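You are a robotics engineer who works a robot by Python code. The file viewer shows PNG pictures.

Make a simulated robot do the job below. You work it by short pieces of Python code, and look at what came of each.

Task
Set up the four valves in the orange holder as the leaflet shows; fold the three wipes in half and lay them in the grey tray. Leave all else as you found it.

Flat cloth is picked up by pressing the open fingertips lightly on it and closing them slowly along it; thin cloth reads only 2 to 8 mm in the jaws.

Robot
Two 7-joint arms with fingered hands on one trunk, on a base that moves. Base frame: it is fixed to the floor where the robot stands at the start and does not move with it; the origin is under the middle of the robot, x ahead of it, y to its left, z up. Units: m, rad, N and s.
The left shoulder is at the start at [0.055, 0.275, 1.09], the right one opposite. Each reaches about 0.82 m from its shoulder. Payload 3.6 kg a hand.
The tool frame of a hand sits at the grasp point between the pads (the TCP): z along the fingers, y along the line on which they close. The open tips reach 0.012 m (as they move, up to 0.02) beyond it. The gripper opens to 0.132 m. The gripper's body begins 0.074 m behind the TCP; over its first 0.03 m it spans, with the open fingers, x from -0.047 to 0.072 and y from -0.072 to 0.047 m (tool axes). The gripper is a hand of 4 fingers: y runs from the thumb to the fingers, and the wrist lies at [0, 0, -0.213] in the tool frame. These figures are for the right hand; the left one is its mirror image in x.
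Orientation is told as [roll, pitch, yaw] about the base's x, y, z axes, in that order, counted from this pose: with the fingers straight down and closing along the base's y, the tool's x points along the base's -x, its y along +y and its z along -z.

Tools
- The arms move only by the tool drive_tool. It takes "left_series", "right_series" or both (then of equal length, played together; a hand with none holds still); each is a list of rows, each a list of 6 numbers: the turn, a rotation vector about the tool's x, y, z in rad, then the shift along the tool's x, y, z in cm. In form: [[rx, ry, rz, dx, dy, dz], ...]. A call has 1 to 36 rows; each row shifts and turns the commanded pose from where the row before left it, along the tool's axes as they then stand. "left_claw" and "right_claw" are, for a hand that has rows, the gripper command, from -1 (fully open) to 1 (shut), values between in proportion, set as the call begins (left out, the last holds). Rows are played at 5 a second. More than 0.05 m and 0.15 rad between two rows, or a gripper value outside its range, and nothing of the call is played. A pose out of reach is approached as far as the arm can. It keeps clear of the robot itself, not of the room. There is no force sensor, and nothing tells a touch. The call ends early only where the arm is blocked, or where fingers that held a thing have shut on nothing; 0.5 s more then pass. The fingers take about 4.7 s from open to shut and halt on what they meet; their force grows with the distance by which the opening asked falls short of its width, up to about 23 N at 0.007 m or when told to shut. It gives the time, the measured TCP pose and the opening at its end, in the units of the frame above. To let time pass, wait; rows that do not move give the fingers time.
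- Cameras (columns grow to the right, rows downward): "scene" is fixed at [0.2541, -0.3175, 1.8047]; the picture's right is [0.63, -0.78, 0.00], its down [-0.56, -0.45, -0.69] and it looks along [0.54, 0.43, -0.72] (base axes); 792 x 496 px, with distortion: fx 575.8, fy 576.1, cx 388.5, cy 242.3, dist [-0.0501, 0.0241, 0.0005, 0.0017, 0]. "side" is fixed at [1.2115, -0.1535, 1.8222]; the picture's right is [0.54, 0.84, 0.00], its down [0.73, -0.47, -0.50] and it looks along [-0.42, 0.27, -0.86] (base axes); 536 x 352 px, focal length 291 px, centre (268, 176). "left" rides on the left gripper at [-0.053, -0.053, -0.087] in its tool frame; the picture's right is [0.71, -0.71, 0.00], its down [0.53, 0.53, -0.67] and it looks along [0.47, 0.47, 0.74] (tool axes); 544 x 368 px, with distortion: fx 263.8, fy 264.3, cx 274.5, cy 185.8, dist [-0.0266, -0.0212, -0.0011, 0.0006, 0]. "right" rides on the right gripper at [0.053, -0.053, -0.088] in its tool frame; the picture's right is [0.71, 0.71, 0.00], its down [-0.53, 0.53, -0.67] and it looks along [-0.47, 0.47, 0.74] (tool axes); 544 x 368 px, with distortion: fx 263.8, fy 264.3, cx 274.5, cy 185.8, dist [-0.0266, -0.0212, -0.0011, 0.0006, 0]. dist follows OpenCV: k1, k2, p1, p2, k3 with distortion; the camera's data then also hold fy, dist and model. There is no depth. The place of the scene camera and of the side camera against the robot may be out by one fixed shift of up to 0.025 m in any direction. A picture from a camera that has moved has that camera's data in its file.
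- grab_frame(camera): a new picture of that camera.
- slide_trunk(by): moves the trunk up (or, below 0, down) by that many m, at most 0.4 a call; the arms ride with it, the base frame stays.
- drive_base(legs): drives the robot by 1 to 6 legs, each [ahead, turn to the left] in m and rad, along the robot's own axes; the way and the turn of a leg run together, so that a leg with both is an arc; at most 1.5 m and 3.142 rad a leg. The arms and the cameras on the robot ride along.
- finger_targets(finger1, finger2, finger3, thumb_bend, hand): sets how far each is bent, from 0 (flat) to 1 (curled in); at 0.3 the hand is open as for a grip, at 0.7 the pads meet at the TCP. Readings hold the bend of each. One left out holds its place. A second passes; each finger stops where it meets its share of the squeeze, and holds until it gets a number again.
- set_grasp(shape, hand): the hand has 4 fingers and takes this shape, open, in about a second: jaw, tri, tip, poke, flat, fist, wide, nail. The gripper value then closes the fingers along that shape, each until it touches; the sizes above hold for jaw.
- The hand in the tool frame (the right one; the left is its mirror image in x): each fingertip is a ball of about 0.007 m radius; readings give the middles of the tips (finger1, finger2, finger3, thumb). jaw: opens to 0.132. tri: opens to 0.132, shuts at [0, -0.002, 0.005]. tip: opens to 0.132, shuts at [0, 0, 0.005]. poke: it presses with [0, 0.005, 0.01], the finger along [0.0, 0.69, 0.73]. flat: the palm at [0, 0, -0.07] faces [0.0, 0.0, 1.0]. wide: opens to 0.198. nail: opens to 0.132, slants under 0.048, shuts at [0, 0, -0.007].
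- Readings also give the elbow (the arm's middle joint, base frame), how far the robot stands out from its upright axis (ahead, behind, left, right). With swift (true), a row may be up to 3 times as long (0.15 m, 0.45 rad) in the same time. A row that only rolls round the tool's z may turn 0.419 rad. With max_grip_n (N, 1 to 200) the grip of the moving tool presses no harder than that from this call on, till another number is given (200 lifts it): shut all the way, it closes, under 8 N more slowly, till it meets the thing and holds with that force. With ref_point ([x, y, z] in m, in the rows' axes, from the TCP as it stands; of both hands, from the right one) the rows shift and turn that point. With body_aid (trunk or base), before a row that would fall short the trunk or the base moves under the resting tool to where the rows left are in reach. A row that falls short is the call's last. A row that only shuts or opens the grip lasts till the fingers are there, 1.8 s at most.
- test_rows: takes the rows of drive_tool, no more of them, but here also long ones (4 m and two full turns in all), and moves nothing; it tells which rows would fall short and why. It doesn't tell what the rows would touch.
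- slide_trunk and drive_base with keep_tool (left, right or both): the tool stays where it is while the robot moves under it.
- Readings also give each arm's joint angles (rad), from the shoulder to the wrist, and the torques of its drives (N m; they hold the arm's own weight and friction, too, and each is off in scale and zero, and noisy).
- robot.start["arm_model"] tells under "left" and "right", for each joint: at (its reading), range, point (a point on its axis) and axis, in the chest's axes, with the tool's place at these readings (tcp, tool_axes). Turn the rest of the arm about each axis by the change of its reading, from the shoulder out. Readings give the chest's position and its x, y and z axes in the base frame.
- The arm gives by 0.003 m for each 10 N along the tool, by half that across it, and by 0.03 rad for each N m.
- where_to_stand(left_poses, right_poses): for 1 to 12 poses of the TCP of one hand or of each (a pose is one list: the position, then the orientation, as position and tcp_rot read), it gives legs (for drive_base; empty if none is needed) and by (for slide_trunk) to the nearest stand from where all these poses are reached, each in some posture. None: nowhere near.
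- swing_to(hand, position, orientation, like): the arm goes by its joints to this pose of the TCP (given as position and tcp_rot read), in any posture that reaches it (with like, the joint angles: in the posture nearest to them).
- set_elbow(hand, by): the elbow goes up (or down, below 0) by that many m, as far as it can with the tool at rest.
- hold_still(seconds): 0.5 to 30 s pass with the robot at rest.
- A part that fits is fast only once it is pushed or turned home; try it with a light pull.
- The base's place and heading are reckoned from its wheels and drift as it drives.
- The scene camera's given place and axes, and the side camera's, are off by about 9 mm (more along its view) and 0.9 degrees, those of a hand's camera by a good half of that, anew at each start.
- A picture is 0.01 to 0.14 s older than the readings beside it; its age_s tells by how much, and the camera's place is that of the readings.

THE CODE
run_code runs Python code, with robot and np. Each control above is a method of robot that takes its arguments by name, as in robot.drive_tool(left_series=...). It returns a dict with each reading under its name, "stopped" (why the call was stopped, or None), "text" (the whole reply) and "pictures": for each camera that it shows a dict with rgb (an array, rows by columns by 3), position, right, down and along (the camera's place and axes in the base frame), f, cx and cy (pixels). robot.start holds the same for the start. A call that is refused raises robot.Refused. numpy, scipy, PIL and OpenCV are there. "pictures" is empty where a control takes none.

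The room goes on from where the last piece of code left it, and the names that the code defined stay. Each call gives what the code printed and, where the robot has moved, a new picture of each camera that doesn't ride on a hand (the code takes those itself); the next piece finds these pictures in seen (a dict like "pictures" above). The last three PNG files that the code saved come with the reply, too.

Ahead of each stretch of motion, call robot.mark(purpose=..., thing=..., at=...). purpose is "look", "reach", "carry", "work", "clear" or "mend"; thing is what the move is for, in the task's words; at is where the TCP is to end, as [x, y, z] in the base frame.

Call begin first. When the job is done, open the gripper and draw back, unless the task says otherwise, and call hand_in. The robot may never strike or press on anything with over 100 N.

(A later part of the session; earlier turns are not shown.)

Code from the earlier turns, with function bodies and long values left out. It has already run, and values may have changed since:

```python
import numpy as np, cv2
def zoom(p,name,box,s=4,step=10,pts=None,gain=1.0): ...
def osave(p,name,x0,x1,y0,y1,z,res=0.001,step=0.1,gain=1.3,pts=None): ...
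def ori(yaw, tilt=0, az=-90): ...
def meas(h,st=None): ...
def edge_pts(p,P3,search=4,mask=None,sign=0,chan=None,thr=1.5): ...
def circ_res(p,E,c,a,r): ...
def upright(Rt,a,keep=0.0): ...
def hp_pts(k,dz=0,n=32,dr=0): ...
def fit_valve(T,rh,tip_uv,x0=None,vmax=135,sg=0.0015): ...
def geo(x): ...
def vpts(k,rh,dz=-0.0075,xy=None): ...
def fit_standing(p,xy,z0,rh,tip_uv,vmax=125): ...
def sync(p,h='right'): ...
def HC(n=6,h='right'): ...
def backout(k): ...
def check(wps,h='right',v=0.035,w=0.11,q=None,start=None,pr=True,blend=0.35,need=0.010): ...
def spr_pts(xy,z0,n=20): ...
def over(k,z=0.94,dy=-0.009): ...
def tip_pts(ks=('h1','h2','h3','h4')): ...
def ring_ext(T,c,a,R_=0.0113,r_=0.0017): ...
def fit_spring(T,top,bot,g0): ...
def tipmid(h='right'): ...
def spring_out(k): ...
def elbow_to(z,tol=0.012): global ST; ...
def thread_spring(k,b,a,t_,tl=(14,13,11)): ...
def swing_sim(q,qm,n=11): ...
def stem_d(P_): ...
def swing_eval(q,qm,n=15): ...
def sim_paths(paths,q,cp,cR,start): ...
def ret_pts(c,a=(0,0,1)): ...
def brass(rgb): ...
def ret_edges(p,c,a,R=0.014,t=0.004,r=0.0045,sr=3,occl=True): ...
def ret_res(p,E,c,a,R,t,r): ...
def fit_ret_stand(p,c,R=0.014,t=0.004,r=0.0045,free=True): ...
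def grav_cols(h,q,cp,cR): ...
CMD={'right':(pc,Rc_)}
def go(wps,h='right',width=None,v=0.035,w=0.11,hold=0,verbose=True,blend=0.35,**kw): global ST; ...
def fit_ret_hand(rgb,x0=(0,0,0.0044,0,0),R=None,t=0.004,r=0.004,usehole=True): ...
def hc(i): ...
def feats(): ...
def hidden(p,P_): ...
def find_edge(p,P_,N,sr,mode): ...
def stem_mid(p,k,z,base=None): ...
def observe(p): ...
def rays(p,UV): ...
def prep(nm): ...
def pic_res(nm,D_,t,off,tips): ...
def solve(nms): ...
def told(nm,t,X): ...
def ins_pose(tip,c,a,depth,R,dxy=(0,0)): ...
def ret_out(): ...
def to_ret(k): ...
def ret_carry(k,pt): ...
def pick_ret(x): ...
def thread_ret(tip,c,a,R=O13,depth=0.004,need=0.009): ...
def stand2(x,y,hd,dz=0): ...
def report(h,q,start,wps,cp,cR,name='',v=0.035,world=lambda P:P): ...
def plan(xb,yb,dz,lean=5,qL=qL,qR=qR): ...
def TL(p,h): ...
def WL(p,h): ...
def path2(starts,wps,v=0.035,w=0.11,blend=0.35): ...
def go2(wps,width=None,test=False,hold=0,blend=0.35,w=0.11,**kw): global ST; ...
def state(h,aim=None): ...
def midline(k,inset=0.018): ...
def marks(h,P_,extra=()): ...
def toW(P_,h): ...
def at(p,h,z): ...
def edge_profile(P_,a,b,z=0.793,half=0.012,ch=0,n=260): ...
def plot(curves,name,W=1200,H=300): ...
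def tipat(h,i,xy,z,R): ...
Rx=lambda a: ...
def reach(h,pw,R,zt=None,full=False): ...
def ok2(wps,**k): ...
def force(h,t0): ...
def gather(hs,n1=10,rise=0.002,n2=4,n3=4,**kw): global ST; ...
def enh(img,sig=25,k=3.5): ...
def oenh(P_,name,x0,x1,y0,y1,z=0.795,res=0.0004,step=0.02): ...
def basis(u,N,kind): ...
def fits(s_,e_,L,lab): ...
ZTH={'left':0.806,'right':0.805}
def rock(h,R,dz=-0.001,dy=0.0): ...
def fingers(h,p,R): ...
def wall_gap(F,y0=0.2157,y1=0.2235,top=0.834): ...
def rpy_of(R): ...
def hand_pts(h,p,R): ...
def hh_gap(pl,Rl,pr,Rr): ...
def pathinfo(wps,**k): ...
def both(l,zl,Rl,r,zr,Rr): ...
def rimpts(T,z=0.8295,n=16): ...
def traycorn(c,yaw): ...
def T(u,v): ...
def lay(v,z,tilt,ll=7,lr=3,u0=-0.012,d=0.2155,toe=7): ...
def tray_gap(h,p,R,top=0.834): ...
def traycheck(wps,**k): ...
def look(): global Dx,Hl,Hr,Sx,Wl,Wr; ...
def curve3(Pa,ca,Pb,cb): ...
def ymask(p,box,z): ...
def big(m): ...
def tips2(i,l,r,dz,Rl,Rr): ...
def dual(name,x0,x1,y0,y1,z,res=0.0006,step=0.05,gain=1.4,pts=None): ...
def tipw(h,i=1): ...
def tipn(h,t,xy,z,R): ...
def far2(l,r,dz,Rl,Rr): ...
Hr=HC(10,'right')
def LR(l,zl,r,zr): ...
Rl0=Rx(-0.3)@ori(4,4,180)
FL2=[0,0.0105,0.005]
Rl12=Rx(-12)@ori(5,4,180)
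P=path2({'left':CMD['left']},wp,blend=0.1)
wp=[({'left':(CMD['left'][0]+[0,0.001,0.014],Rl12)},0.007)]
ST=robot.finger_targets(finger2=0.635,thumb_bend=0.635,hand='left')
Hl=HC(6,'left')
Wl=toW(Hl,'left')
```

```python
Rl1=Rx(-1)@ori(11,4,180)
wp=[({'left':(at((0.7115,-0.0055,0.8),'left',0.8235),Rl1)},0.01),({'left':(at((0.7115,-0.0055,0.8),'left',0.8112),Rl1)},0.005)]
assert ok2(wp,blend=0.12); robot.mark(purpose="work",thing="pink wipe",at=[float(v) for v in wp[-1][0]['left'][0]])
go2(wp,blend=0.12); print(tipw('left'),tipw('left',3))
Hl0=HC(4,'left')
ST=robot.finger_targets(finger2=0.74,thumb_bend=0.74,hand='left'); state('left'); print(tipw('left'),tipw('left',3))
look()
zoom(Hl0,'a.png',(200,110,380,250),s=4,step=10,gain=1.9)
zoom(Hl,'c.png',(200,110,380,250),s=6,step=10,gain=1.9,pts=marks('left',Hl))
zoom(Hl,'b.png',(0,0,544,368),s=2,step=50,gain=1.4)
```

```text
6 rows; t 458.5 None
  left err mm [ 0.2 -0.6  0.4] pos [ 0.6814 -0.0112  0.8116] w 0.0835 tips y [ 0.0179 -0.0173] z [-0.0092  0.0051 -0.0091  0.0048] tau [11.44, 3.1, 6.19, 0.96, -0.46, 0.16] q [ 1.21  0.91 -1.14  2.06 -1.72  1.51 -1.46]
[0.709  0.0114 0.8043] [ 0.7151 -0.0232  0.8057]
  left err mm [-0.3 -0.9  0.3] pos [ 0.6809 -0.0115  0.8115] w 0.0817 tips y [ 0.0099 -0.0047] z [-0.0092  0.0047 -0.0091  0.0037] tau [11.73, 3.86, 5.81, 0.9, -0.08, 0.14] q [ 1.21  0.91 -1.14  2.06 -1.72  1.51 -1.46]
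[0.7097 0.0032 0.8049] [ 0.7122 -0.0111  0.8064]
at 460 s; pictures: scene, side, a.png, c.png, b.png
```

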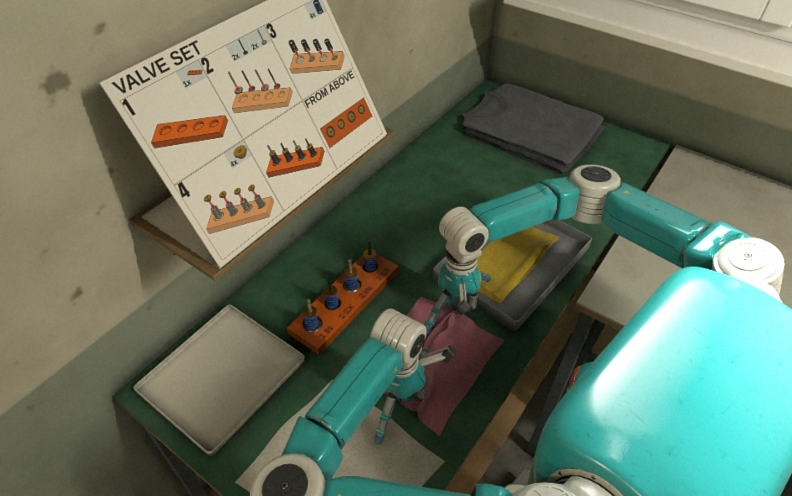

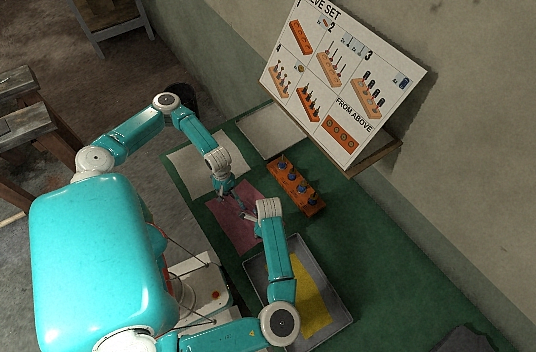

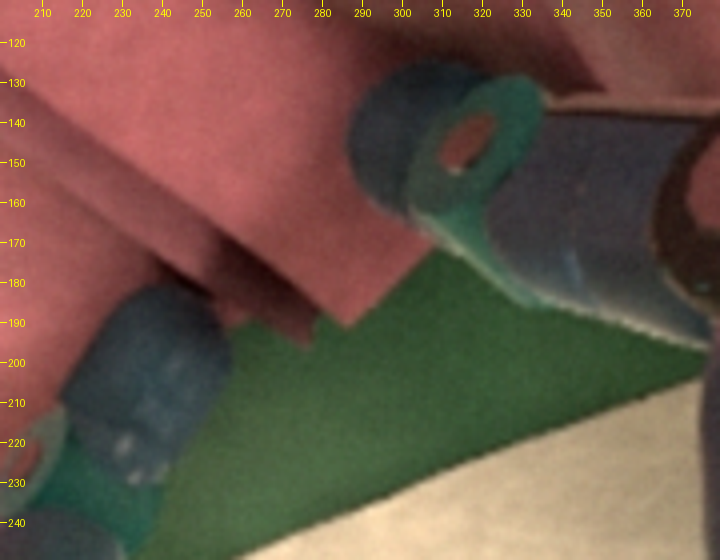

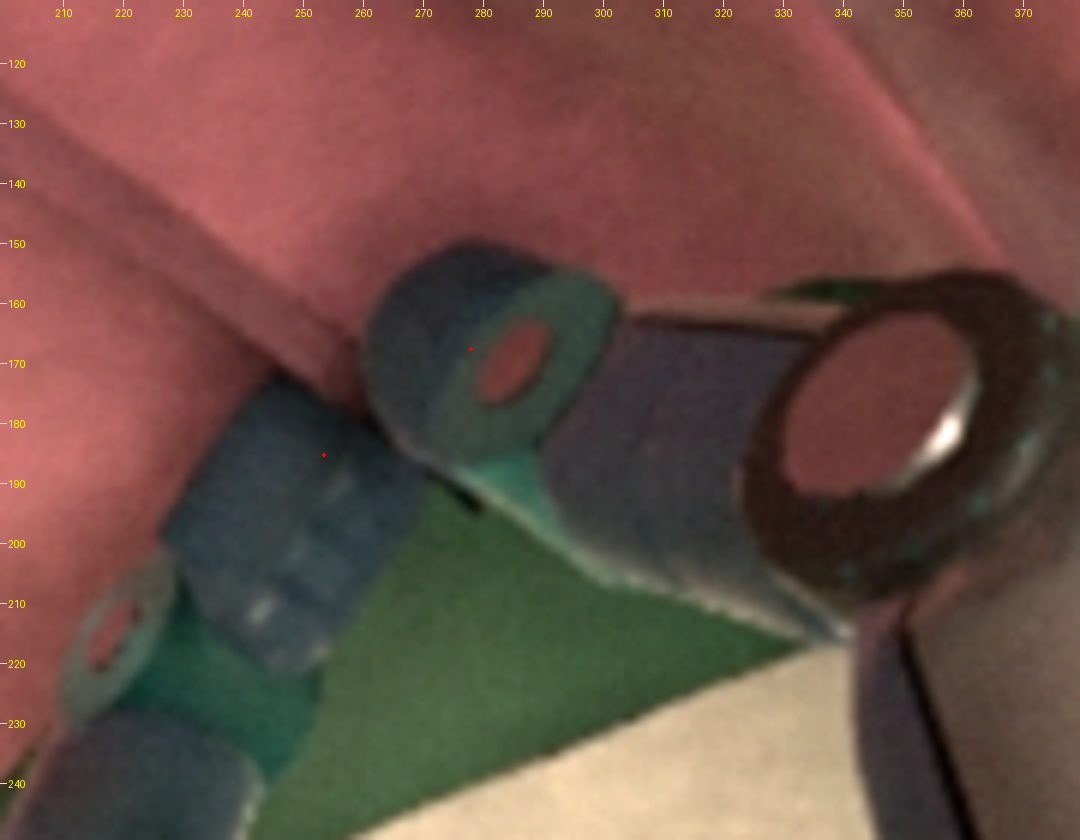

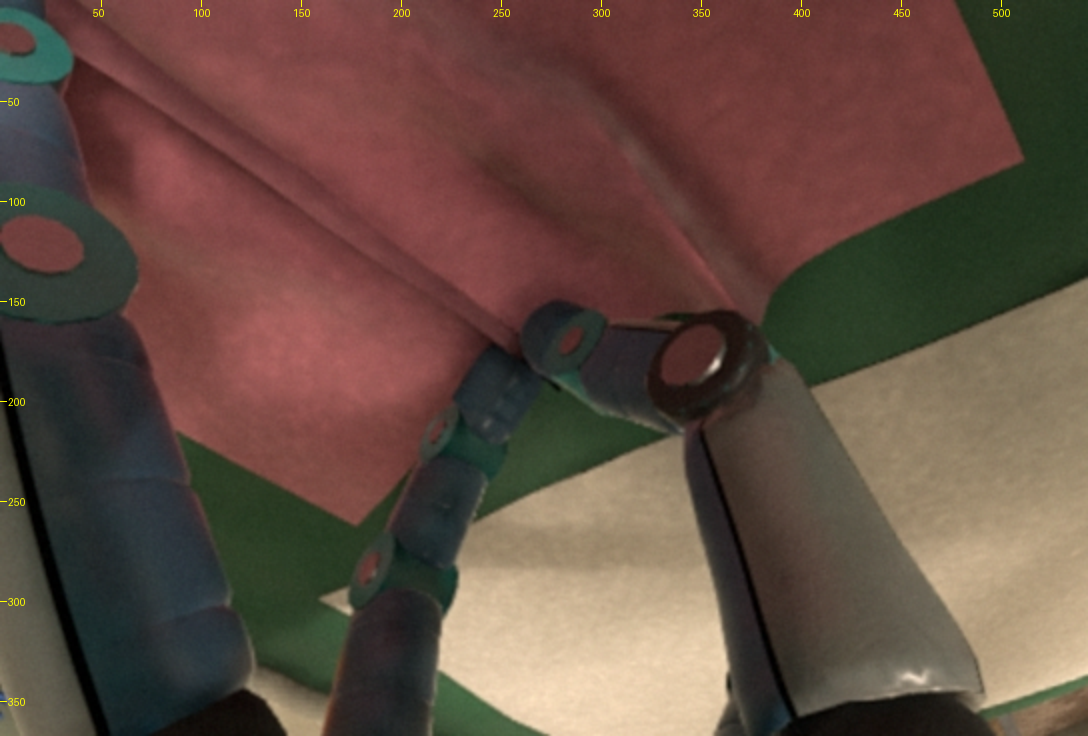

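```python
wl=WL(CMD['left'][0],'left'); wr=WL(CMD['right'][0],'right'); print(wl,wr,np.linalg.norm((wl-wr)[:2]))
wp=[(both((0.712,-0.001),0.832,Rx(0)@ori(10,4,180),(0.934,0.020),0.834,Rx(-1)@ori(-6,1,0)),0.008),
    (both((0.713,0.005),0.875,Rx(0)@ori(8,5,180),(0.935,0.011),0.874,Rx(0)@ori(-7,2,0)),0.012)]
P=pathinfo(wp,blend=0.25); assert ok2(wp,blend=0.25)
robot.mark(purpose="carry",thing="pink wipe",at=[float(v) for v in wp[-1][0]['right'][0]])
go2(wp,blend=0.25)
look()
dual('a.png',0.65,1.0,-0.17,0.2,0.794)
zoom(Hr,'c.png',(0,0,544,368),s=2,step=50,gain=1.4)
zoom(Hl,'b.png',(0,0,544,368),s=2,step=50,gain=1.4)
```

```text
[ 0.7115 -0.0055  0.8096] [0.9351 0.0254 0.8285] 0.22576848805530042
9 rows; dist [0.226 0.225 0.224 0.223 0.223 0.222 0.222 0.222 0.222] 
 gap [0.028, 0.026, 0.022, 0.02, 0.019, 0.018, 0.018, 0.017, 0.017]
9 rows; t 461.9 None
  left err mm [-0.4 -0.3  0.3] pos [ 0.6822 -0.0004  0.8753] w 0.0817 tips y [ 0.0099 -0.0047] z [-0.0092  0.0053 -0.0091  0.0037] tau [12.71, 3.54, 6.07, 0.71, -0.36, 0.17] q [ 1.31  0.95 -1.06  2.05 -1.58  1.59 -1.52]
  right err mm [-0.4  1.8  0.1] pos [0.9071 0.0069 0.8741] w 0.083 tips y [ 0.005  -0.0076] z [-0.0104  0.0029 -0.0097  0.0065] tau [13.38, 3.19, 5.69, 1.42, 0.09, -0.06] q [ 1.43  0.58 -1.1   1.72  1.49 -1.68  1.4 ]
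at 462 s; pictures: scene, side, a.png, c.png, b.png
```

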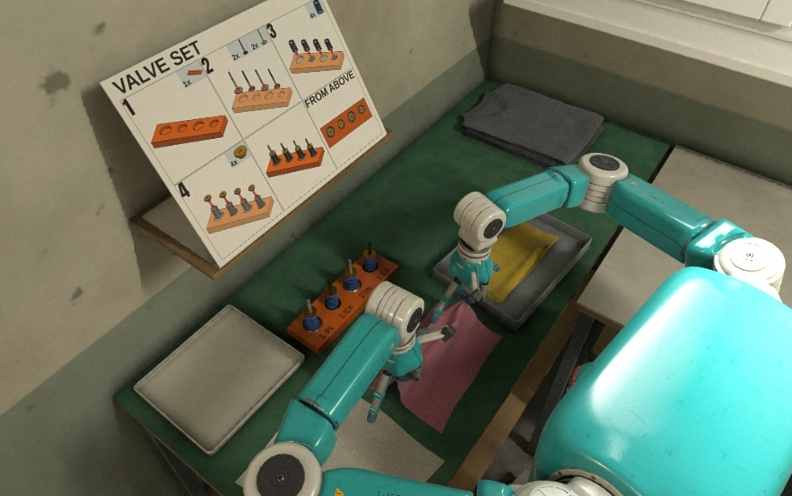

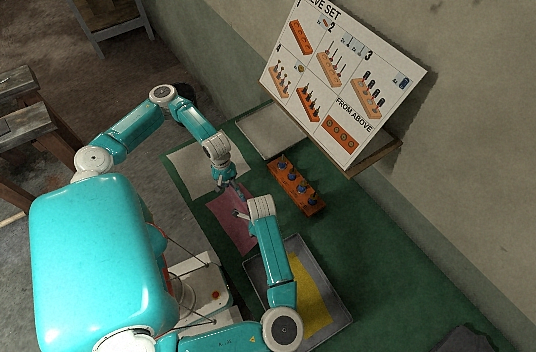

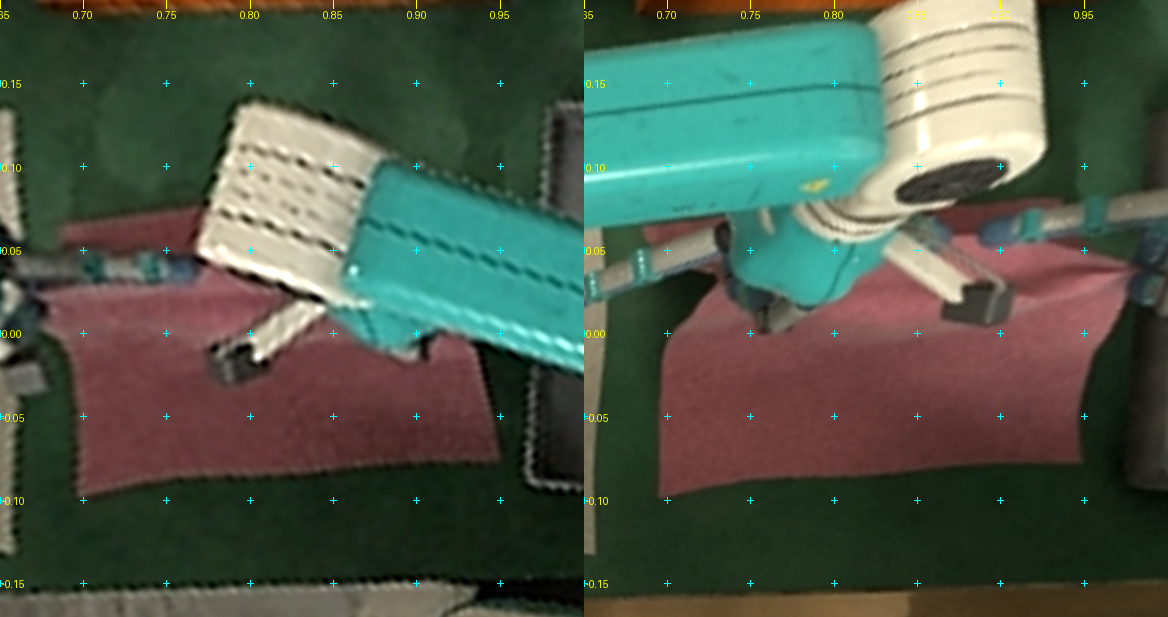

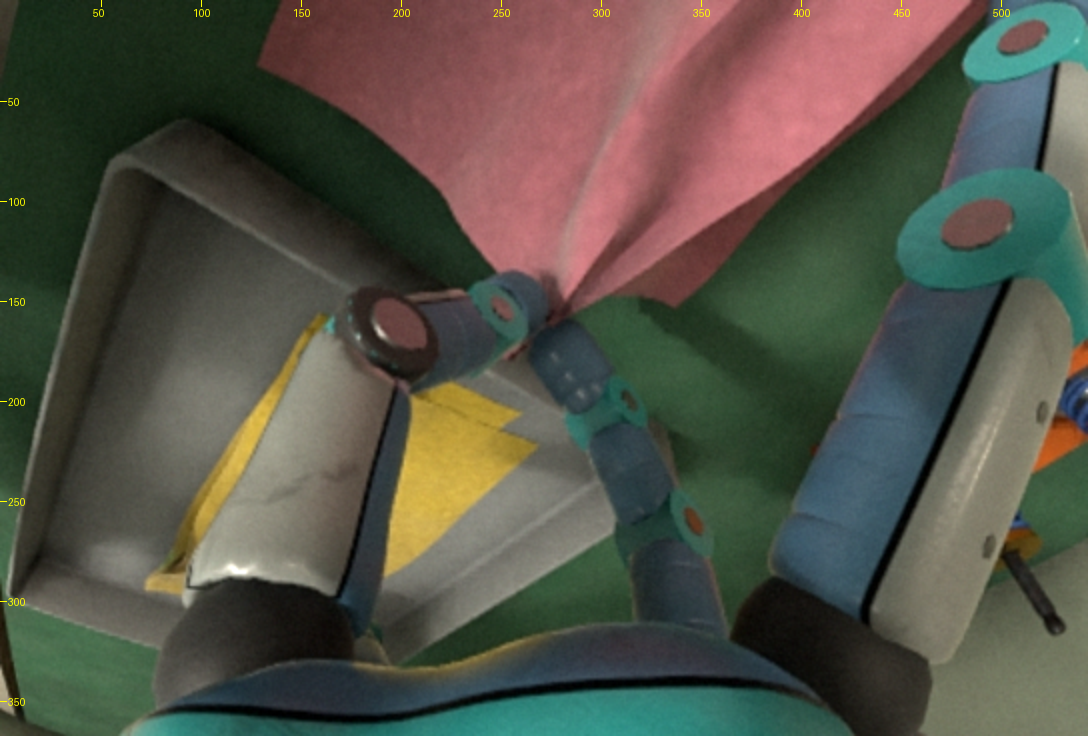

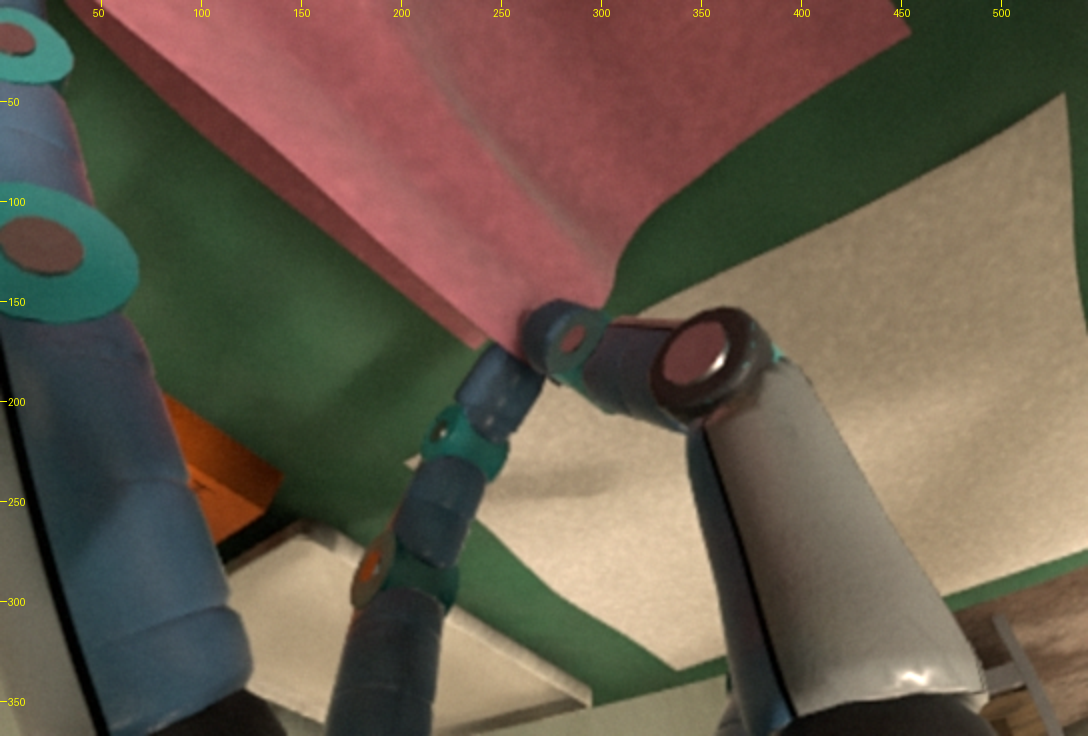

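```python
wp=[(both((0.712,0.004),0.8165,Rx(0)@ori(8,4,180),(0.933,0.011),0.838,Rx(0)@ori(-7,1.5,0)),0.012)]
P=pathinfo(wp,blend=0.25); traycheck(wp,blend=0.25); assert ok2(wp,blend=0.25)
robot.mark(purpose="mend",thing="pink wipe",at=[float(v) for v in wp[-1][0]['left'][0]])
go2(wp,blend=0.25)
look()
osave(Wl,'c.png',0.66,0.80,-0.11,0.1,0.794,res=0.00025,step=0.05,gain=1.7,pts=[tipw('left')[:2],tipw('left',3)[:2]])
dual('a.png',0.65,1.0,-0.17,0.2,0.794)
zoom(Hl,'b.png',(0,0,544,368),s=2,step=50,gain=1.5)
```

```text
7 rows; dist [0.222 0.222 0.222 0.222 0.222 0.222 0.222] 
 gap [0.017, 0.017, 0.018, 0.018, 0.019, 0.019, 0.02]
left [0.176, 0.173, 0.17, 0.169, 0.168, 0.167, 0.167] ('inner', 0.167)
right [0.049, 0.046, 0.044, 0.042, 0.04, 0.038, 0.037] ('outer', 0.037)
7 rows; t 463.7 None
  left err mm [ 0.8 -0.7  0.3] pos [ 0.6824 -0.0018  0.8168] w 0.0817 tips y [ 0.0099 -0.0047] z [-0.0092  0.0053 -0.0091  0.0037] tau [11.85, 4.48, 6.29, 1.13, -0.5, 0.19] q [ 1.22  0.91 -1.14  2.04 -1.72  1.52 -1.54]
  right err mm [-0.3  2.   0. ] pos [0.9052 0.0071 0.838 ] w 0.083 tips y [ 0.005  -0.0076] z [-0.0104  0.0029 -0.0097  0.0065] tau [13.26, 3.34, 5.23, 1.92, 0.17, -0.03] q [ 1.38  0.55 -1.14  1.7   1.42 -1.63  1.39]
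at 464 s; pictures: scene, side, c.png, a.png, b.png
```

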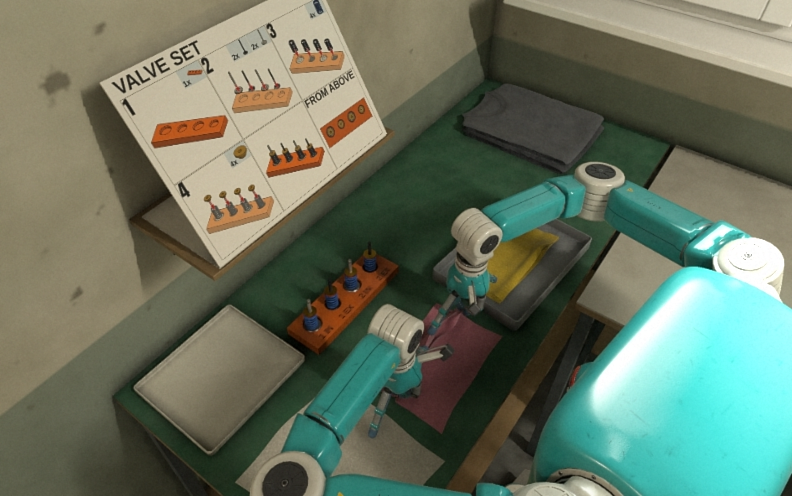

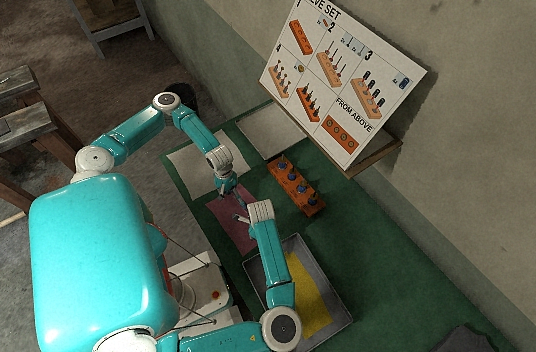

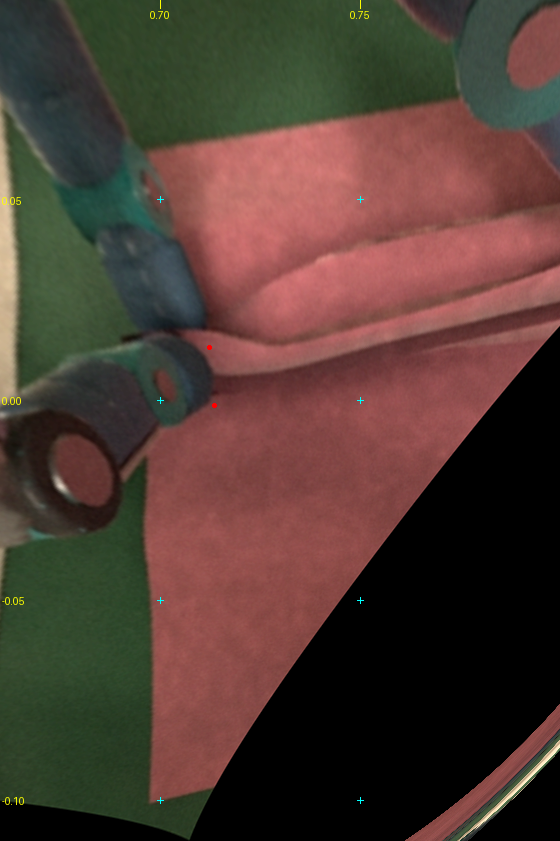

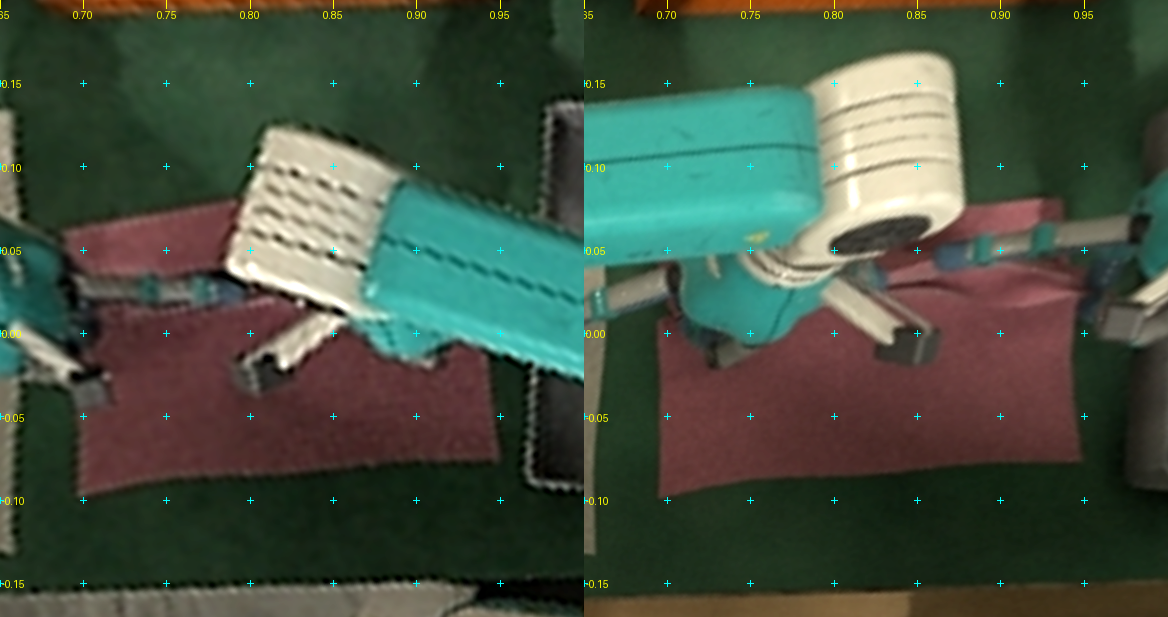

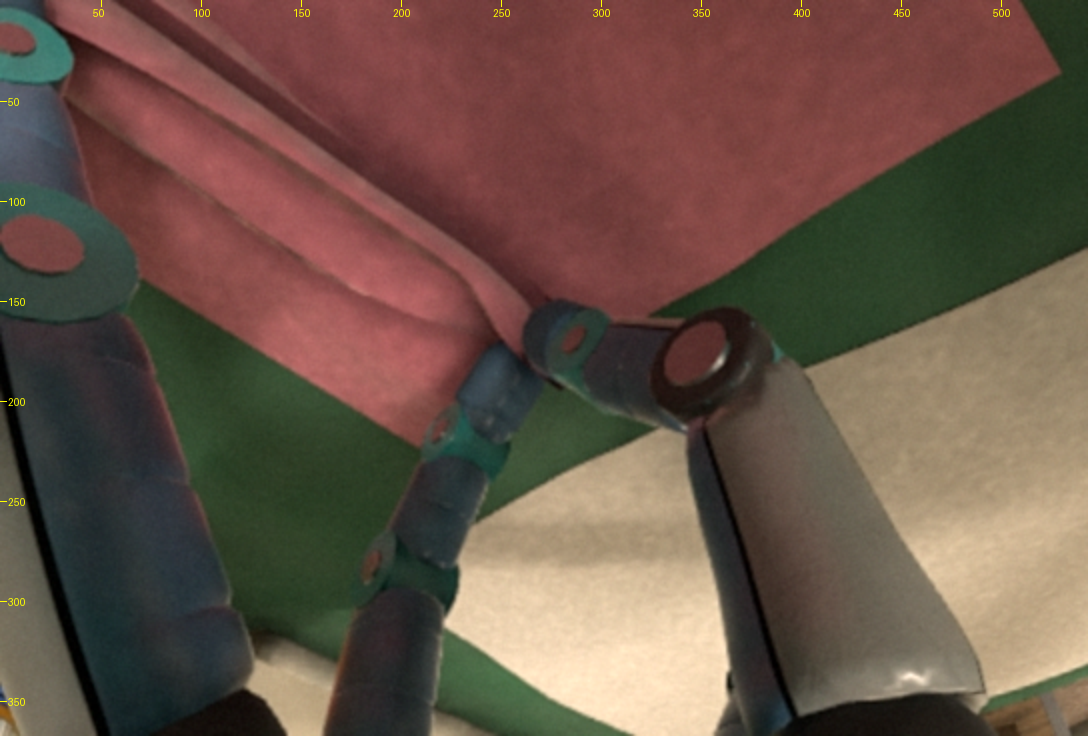

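```python
robot.mark(purpose="mend",thing="pink wipe",at=[float(v) for v in at((0.706,0.14,0.8),'left',0.812)])
ST=robot.finger_targets(finger2=0.68,thumb_bend=0.05,hand='left'); print(ST['left_fingertips'])
Rl4=Rx(-4)@ori(5,3,180)
wp=[({'left':(CMD['left'][0]+[0,0.002,0.012],Rl4)},0.008),
    ({'left':tipn('left',FL2,(0.706,0.037),ZTH['left']+0.014,Rl4)},0.015),
    ({'left':tipn('left',FL2,(0.706,0.038),ZTH['left']-0.0027,Rl4)},0.006),
    ({'left':tipn('left',FL2,(0.708,0.152),ZTH['left']-0.0027,Rl4)},0.012)]
P=path2({'left':CMD['left']},wp,blend=0.1); print([hh_gap(*x,*CMD['right']) for x in P['left']])
p,R=wp[-1][0]['left']; F=fingers('left',WL(p,'left'),R); print({k:np.round(v[0].max(0),3) for k,v in F.items()})
assert ok2(wp,blend=0.1)
go2(wp,blend=0.1)
look(); print(tipw('left'),tipw('left',3))
dual('a.png',0.65,1.0,-0.17,0.2,0.794)
zoom(Hl,'b.png',(0,0,544,368),s=2,step=50,gain=1.4)
zoom(Hr,'c.png',(0,0,544,368),s=2,step=50,gain=1.4)
```

```text
[[-0.096, -0.0003, -0.0092], [0.0001, 0.01, 0.005], [0.0949, -0.0003, -0.0091], [0.001, -0.0713, 0.0046]]
[0.019, 0.017, 0.02, 0.025, 0.026, 0.027, 0.03, 0.036, 0.043, 0.052, 0.054, 0.056, 0.059, 0.064, 0.069, 0.076, 0.08]
{'inner': array([0.804, 0.152, 0.884]), 'far': array([0.708, 0.185, 0.879]), 'outer': array([0.667, 0.144, 0.88 ]), 'thumb': array([0.715, 0.109, 0.885]), 'cam': array([0.768, 0.095, 0.91 ])}
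17 rows; t 468.9 None
  left err mm [-0.  -0.6  0.4] pos [0.677  0.1362 0.8095] w 0.1235 tips y [ 0.0056 -0.1003] z [-0.0092  0.0043 -0.0091 -0.0133] tau [15.86, 3.84, 6.05, 0.33, -0.52, 0.18] q [ 1.32  0.73 -1.15  1.34 -1.63  1.54 -2.08]
[0.7085 0.1466 0.8032] [0.7155 0.0425 0.8285]
at 472 s; pictures: scene, side, a.png, b.png, c.png
```

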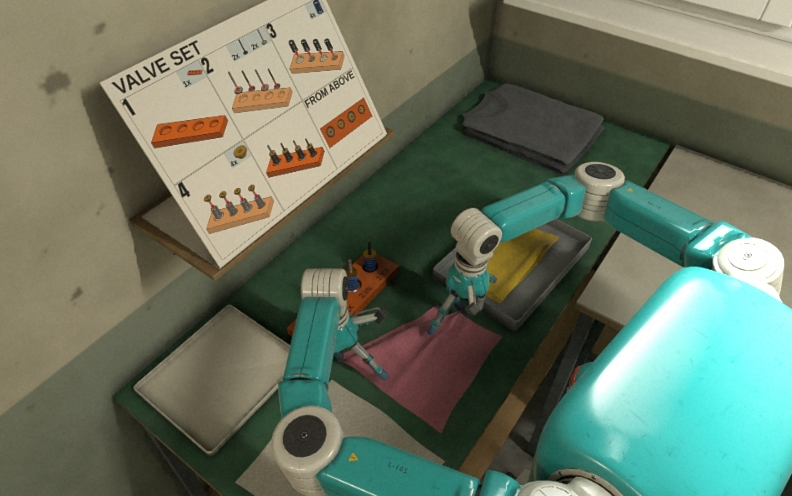

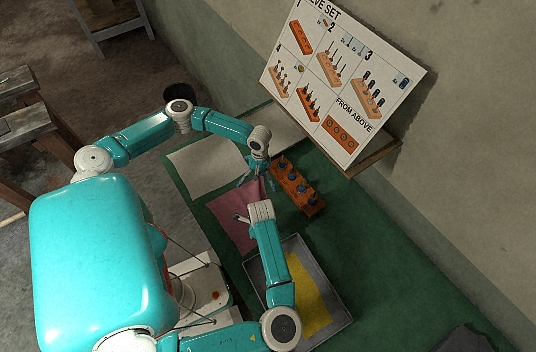

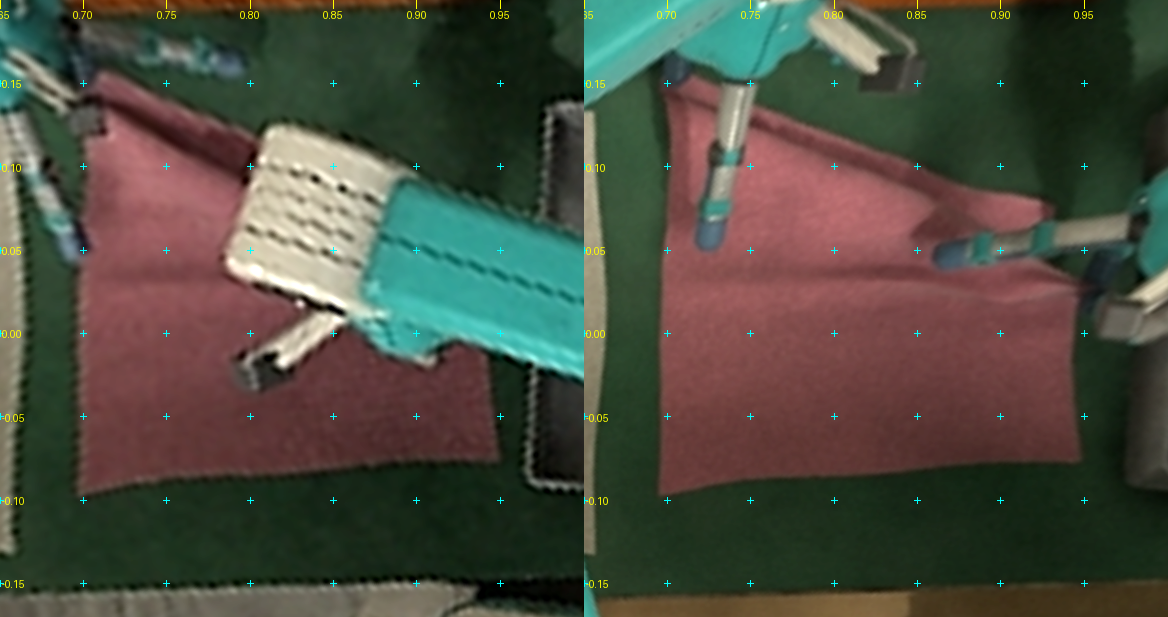

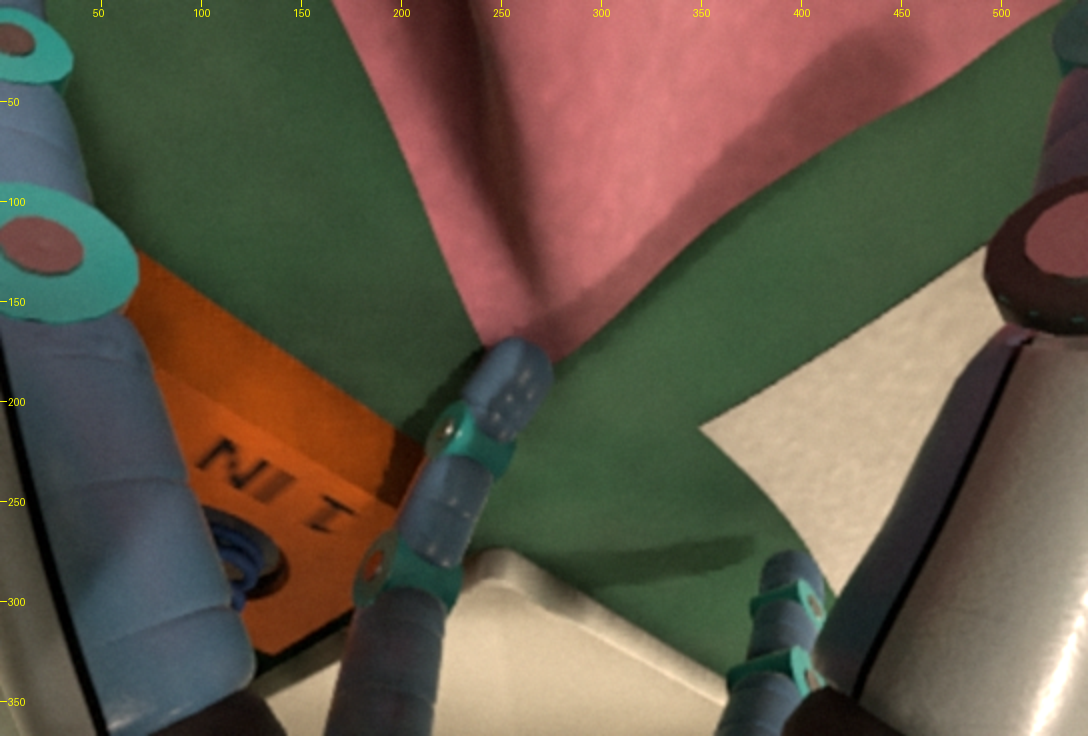

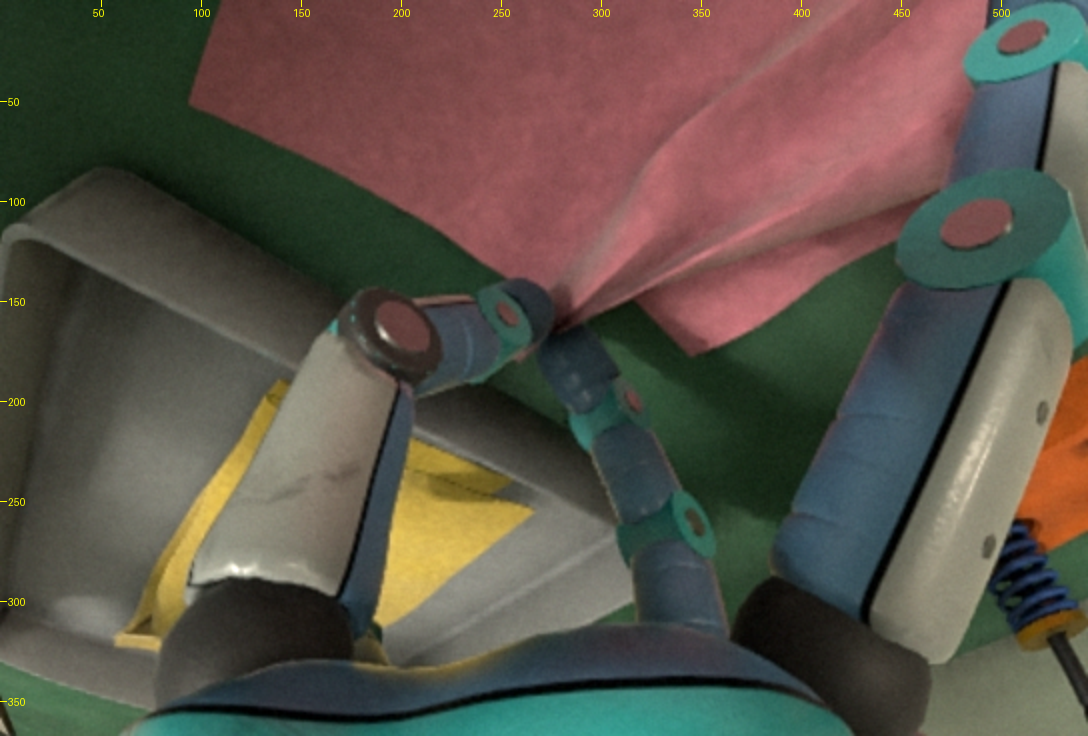

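```python
wp=[({'left':(CMD['left'][0]+[0,-0.001,0.012],Rl4)},0.008),
    ({'left':tipn('left',FL2,(0.715,0.082),ZTH['left']+0.012,Rl4)},0.025),
    ({'left':tipn('left',FL2,(0.715,0.082),ZTH['left']-0.0019,Rl4)},0.006),
    ({'left':tipn('left',FL2,(0.714,0.039),ZTH['left']-0.0017,Rl4)},0.008)]
P=path2({'left':CMD['left']},wp,blend=0.1); print([hh_gap(*x,*CMD['right']) for x in P['left']])
assert ok2(wp,blend=0.1)
robot.mark(purpose="work",thing="pink wipe",at=[float(v) for v in wp[-1][0]['left'][0]])
go2(wp,blend=0.1)
look(); print(tipw('left'),tipw('left',3))
osave(Wl,'c.png',0.64,0.84,-0.12,0.16,0.794,res=0.00035,step=0.05,gain=1.6,pts=[tipw('left')[:2],tipw('left',3)[:2]])
dual('a.png',0.65,1.0,-0.17,0.2,0.794)
zoom(Hl,'b.png',(0,0,544,368),s=2,step=50,gain=1.4)
```

```text
[0.081, 0.082, 0.068, 0.058, 0.05, 0.05, 0.047, 0.045, 0.039, 0.033, 0.028, 0.023, 0.021]
13 rows; t 478.0 None
  left err mm [0.2 2.  2.3] pos [0.6842 0.0258 0.8124] w 0.1235 tips y [ 0.0121 -0.1003] z [-0.0092  0.0055 -0.0091 -0.0133] tau [10.74, 2.63, 3.68, 1.68, 0.43, 0.7] q [ 1.25  0.86 -1.15  1.87 -1.66  1.53 -1.7 ]
[0.7138 0.0426 0.8045] [ 0.7219 -0.068   0.8306]
at 478 s; pictures: scene, side, c.png, a.png, b.png
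```

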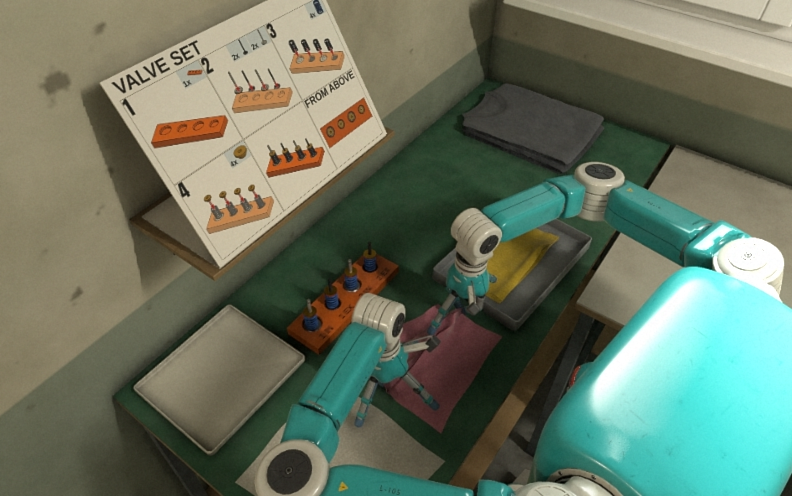

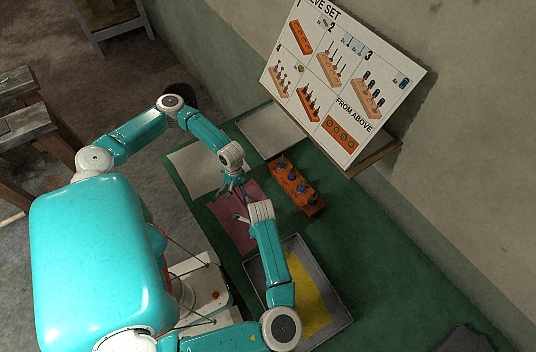

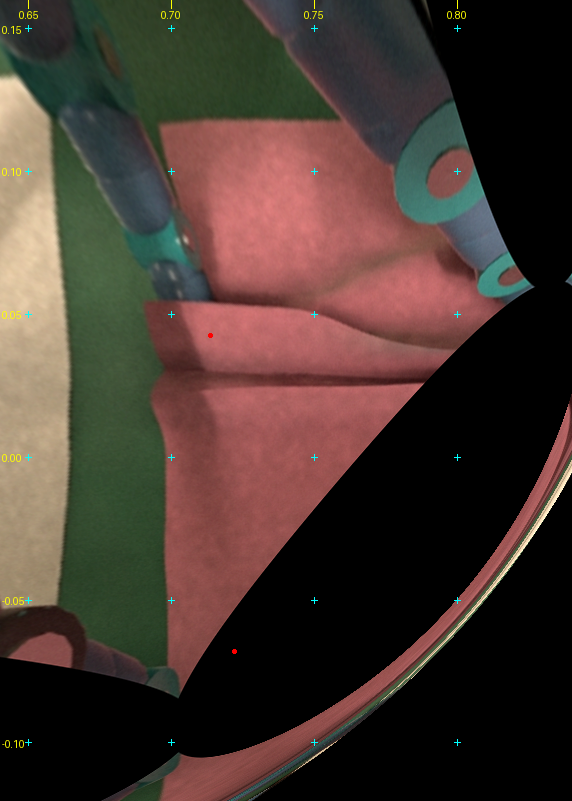

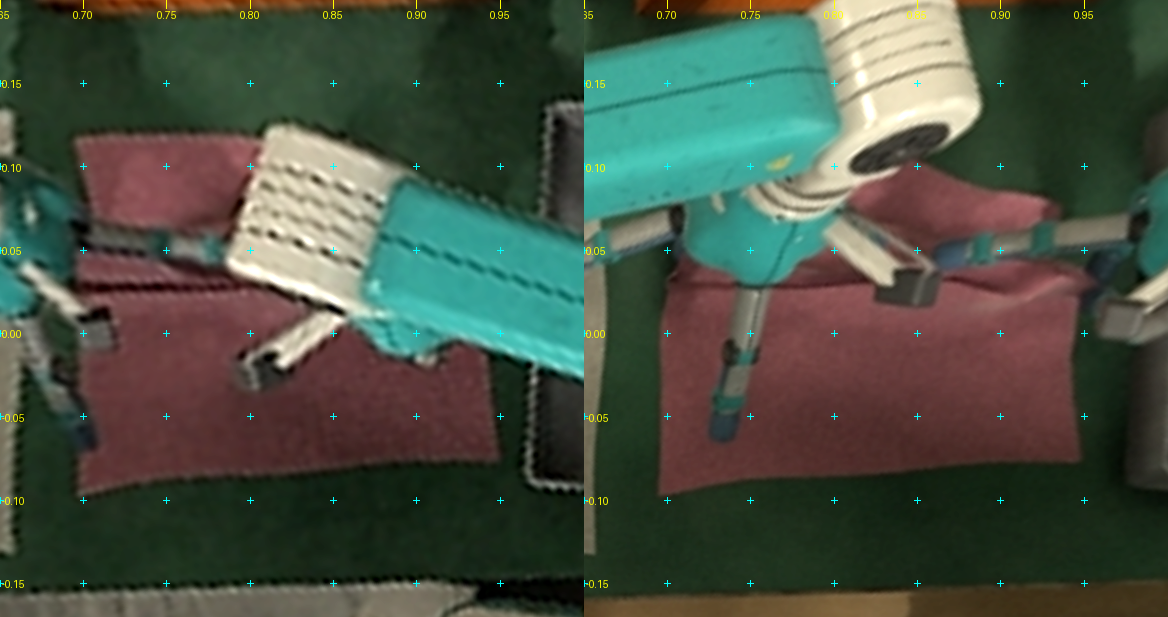

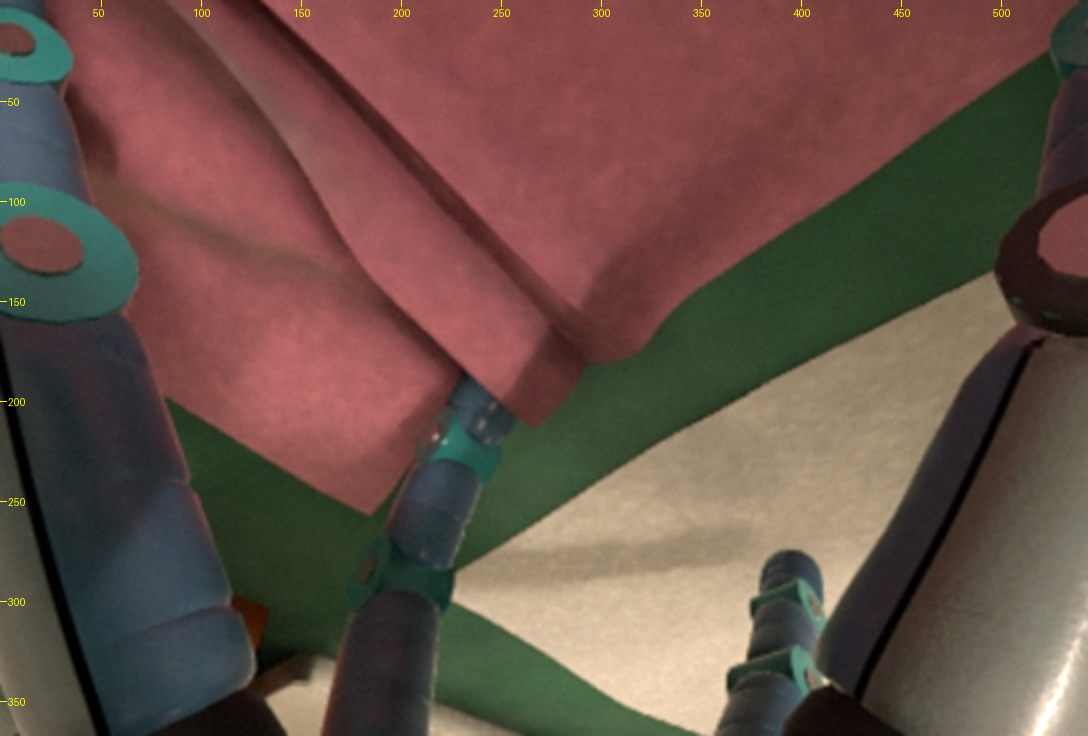

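```python
ST=robot.finger_targets(thumb_bend=0.475,hand='left'); print(ST['left_fingertips'])
Rl1=Rx(0.8)@ori(5,3,180)
ft=np.array(ST['left_fingertips']); p0,R0=meas('left'); f2=p0+R0@ft[1]
if ft[3][1]<-0.05:
    ST=robot.hold_still(seconds=0.5); print(ST['left_fingertips'])
pr=rock('left',Rl1,dz=-0.0015,dy=-0.001)
wp=[({'left':pr},0.004)]
assert ok2(wp,blend=0.12,w=0.04); robot.mark(purpose="work",thing="pink wipe",at=[float(v) for v in pr[0]])
go2(wp,blend=0.12,w=0.04)
Hl=HC(6,'left'); Wl=toW(Hl,'left'); print(tipw('left'),tipw('left',3))
osave(Wl,'c.png',0.64,0.84,-0.12,0.16,0.794,res=0.00035,step=0.05,gain=1.6,pts=[tipw('left')[:2],tipw('left',3)[:2]])
zoom(Hl,'b.png',(0,0,544,368),s=2,step=50,gain=1.4)
```

```text
[[-0.096, -0.0003, -0.0092], [0.0004, 0.0121, 0.0055], [0.0949, -0.0003, -0.0091], [0.0001, -0.0473, 0.0059]]
3 rows; t 480.3 None
  left err mm [0.3 0.5 0.7] pos [0.6844 0.0243 0.8116] w 0.0915 tips y [ 0.0121 -0.045 ] z [-0.0092  0.0055 -0.0091  0.0042] tau [11.19, 3.8, 5.62, 1.14, -0.08, 0.1] q [ 1.24  0.88 -1.16  1.94 -1.74  1.52 -1.64]
[0.7139 0.0414 0.8046] [ 0.7197 -0.0154  0.8054]
at 480 s; pictures: scene, side, c.png, b.png
```

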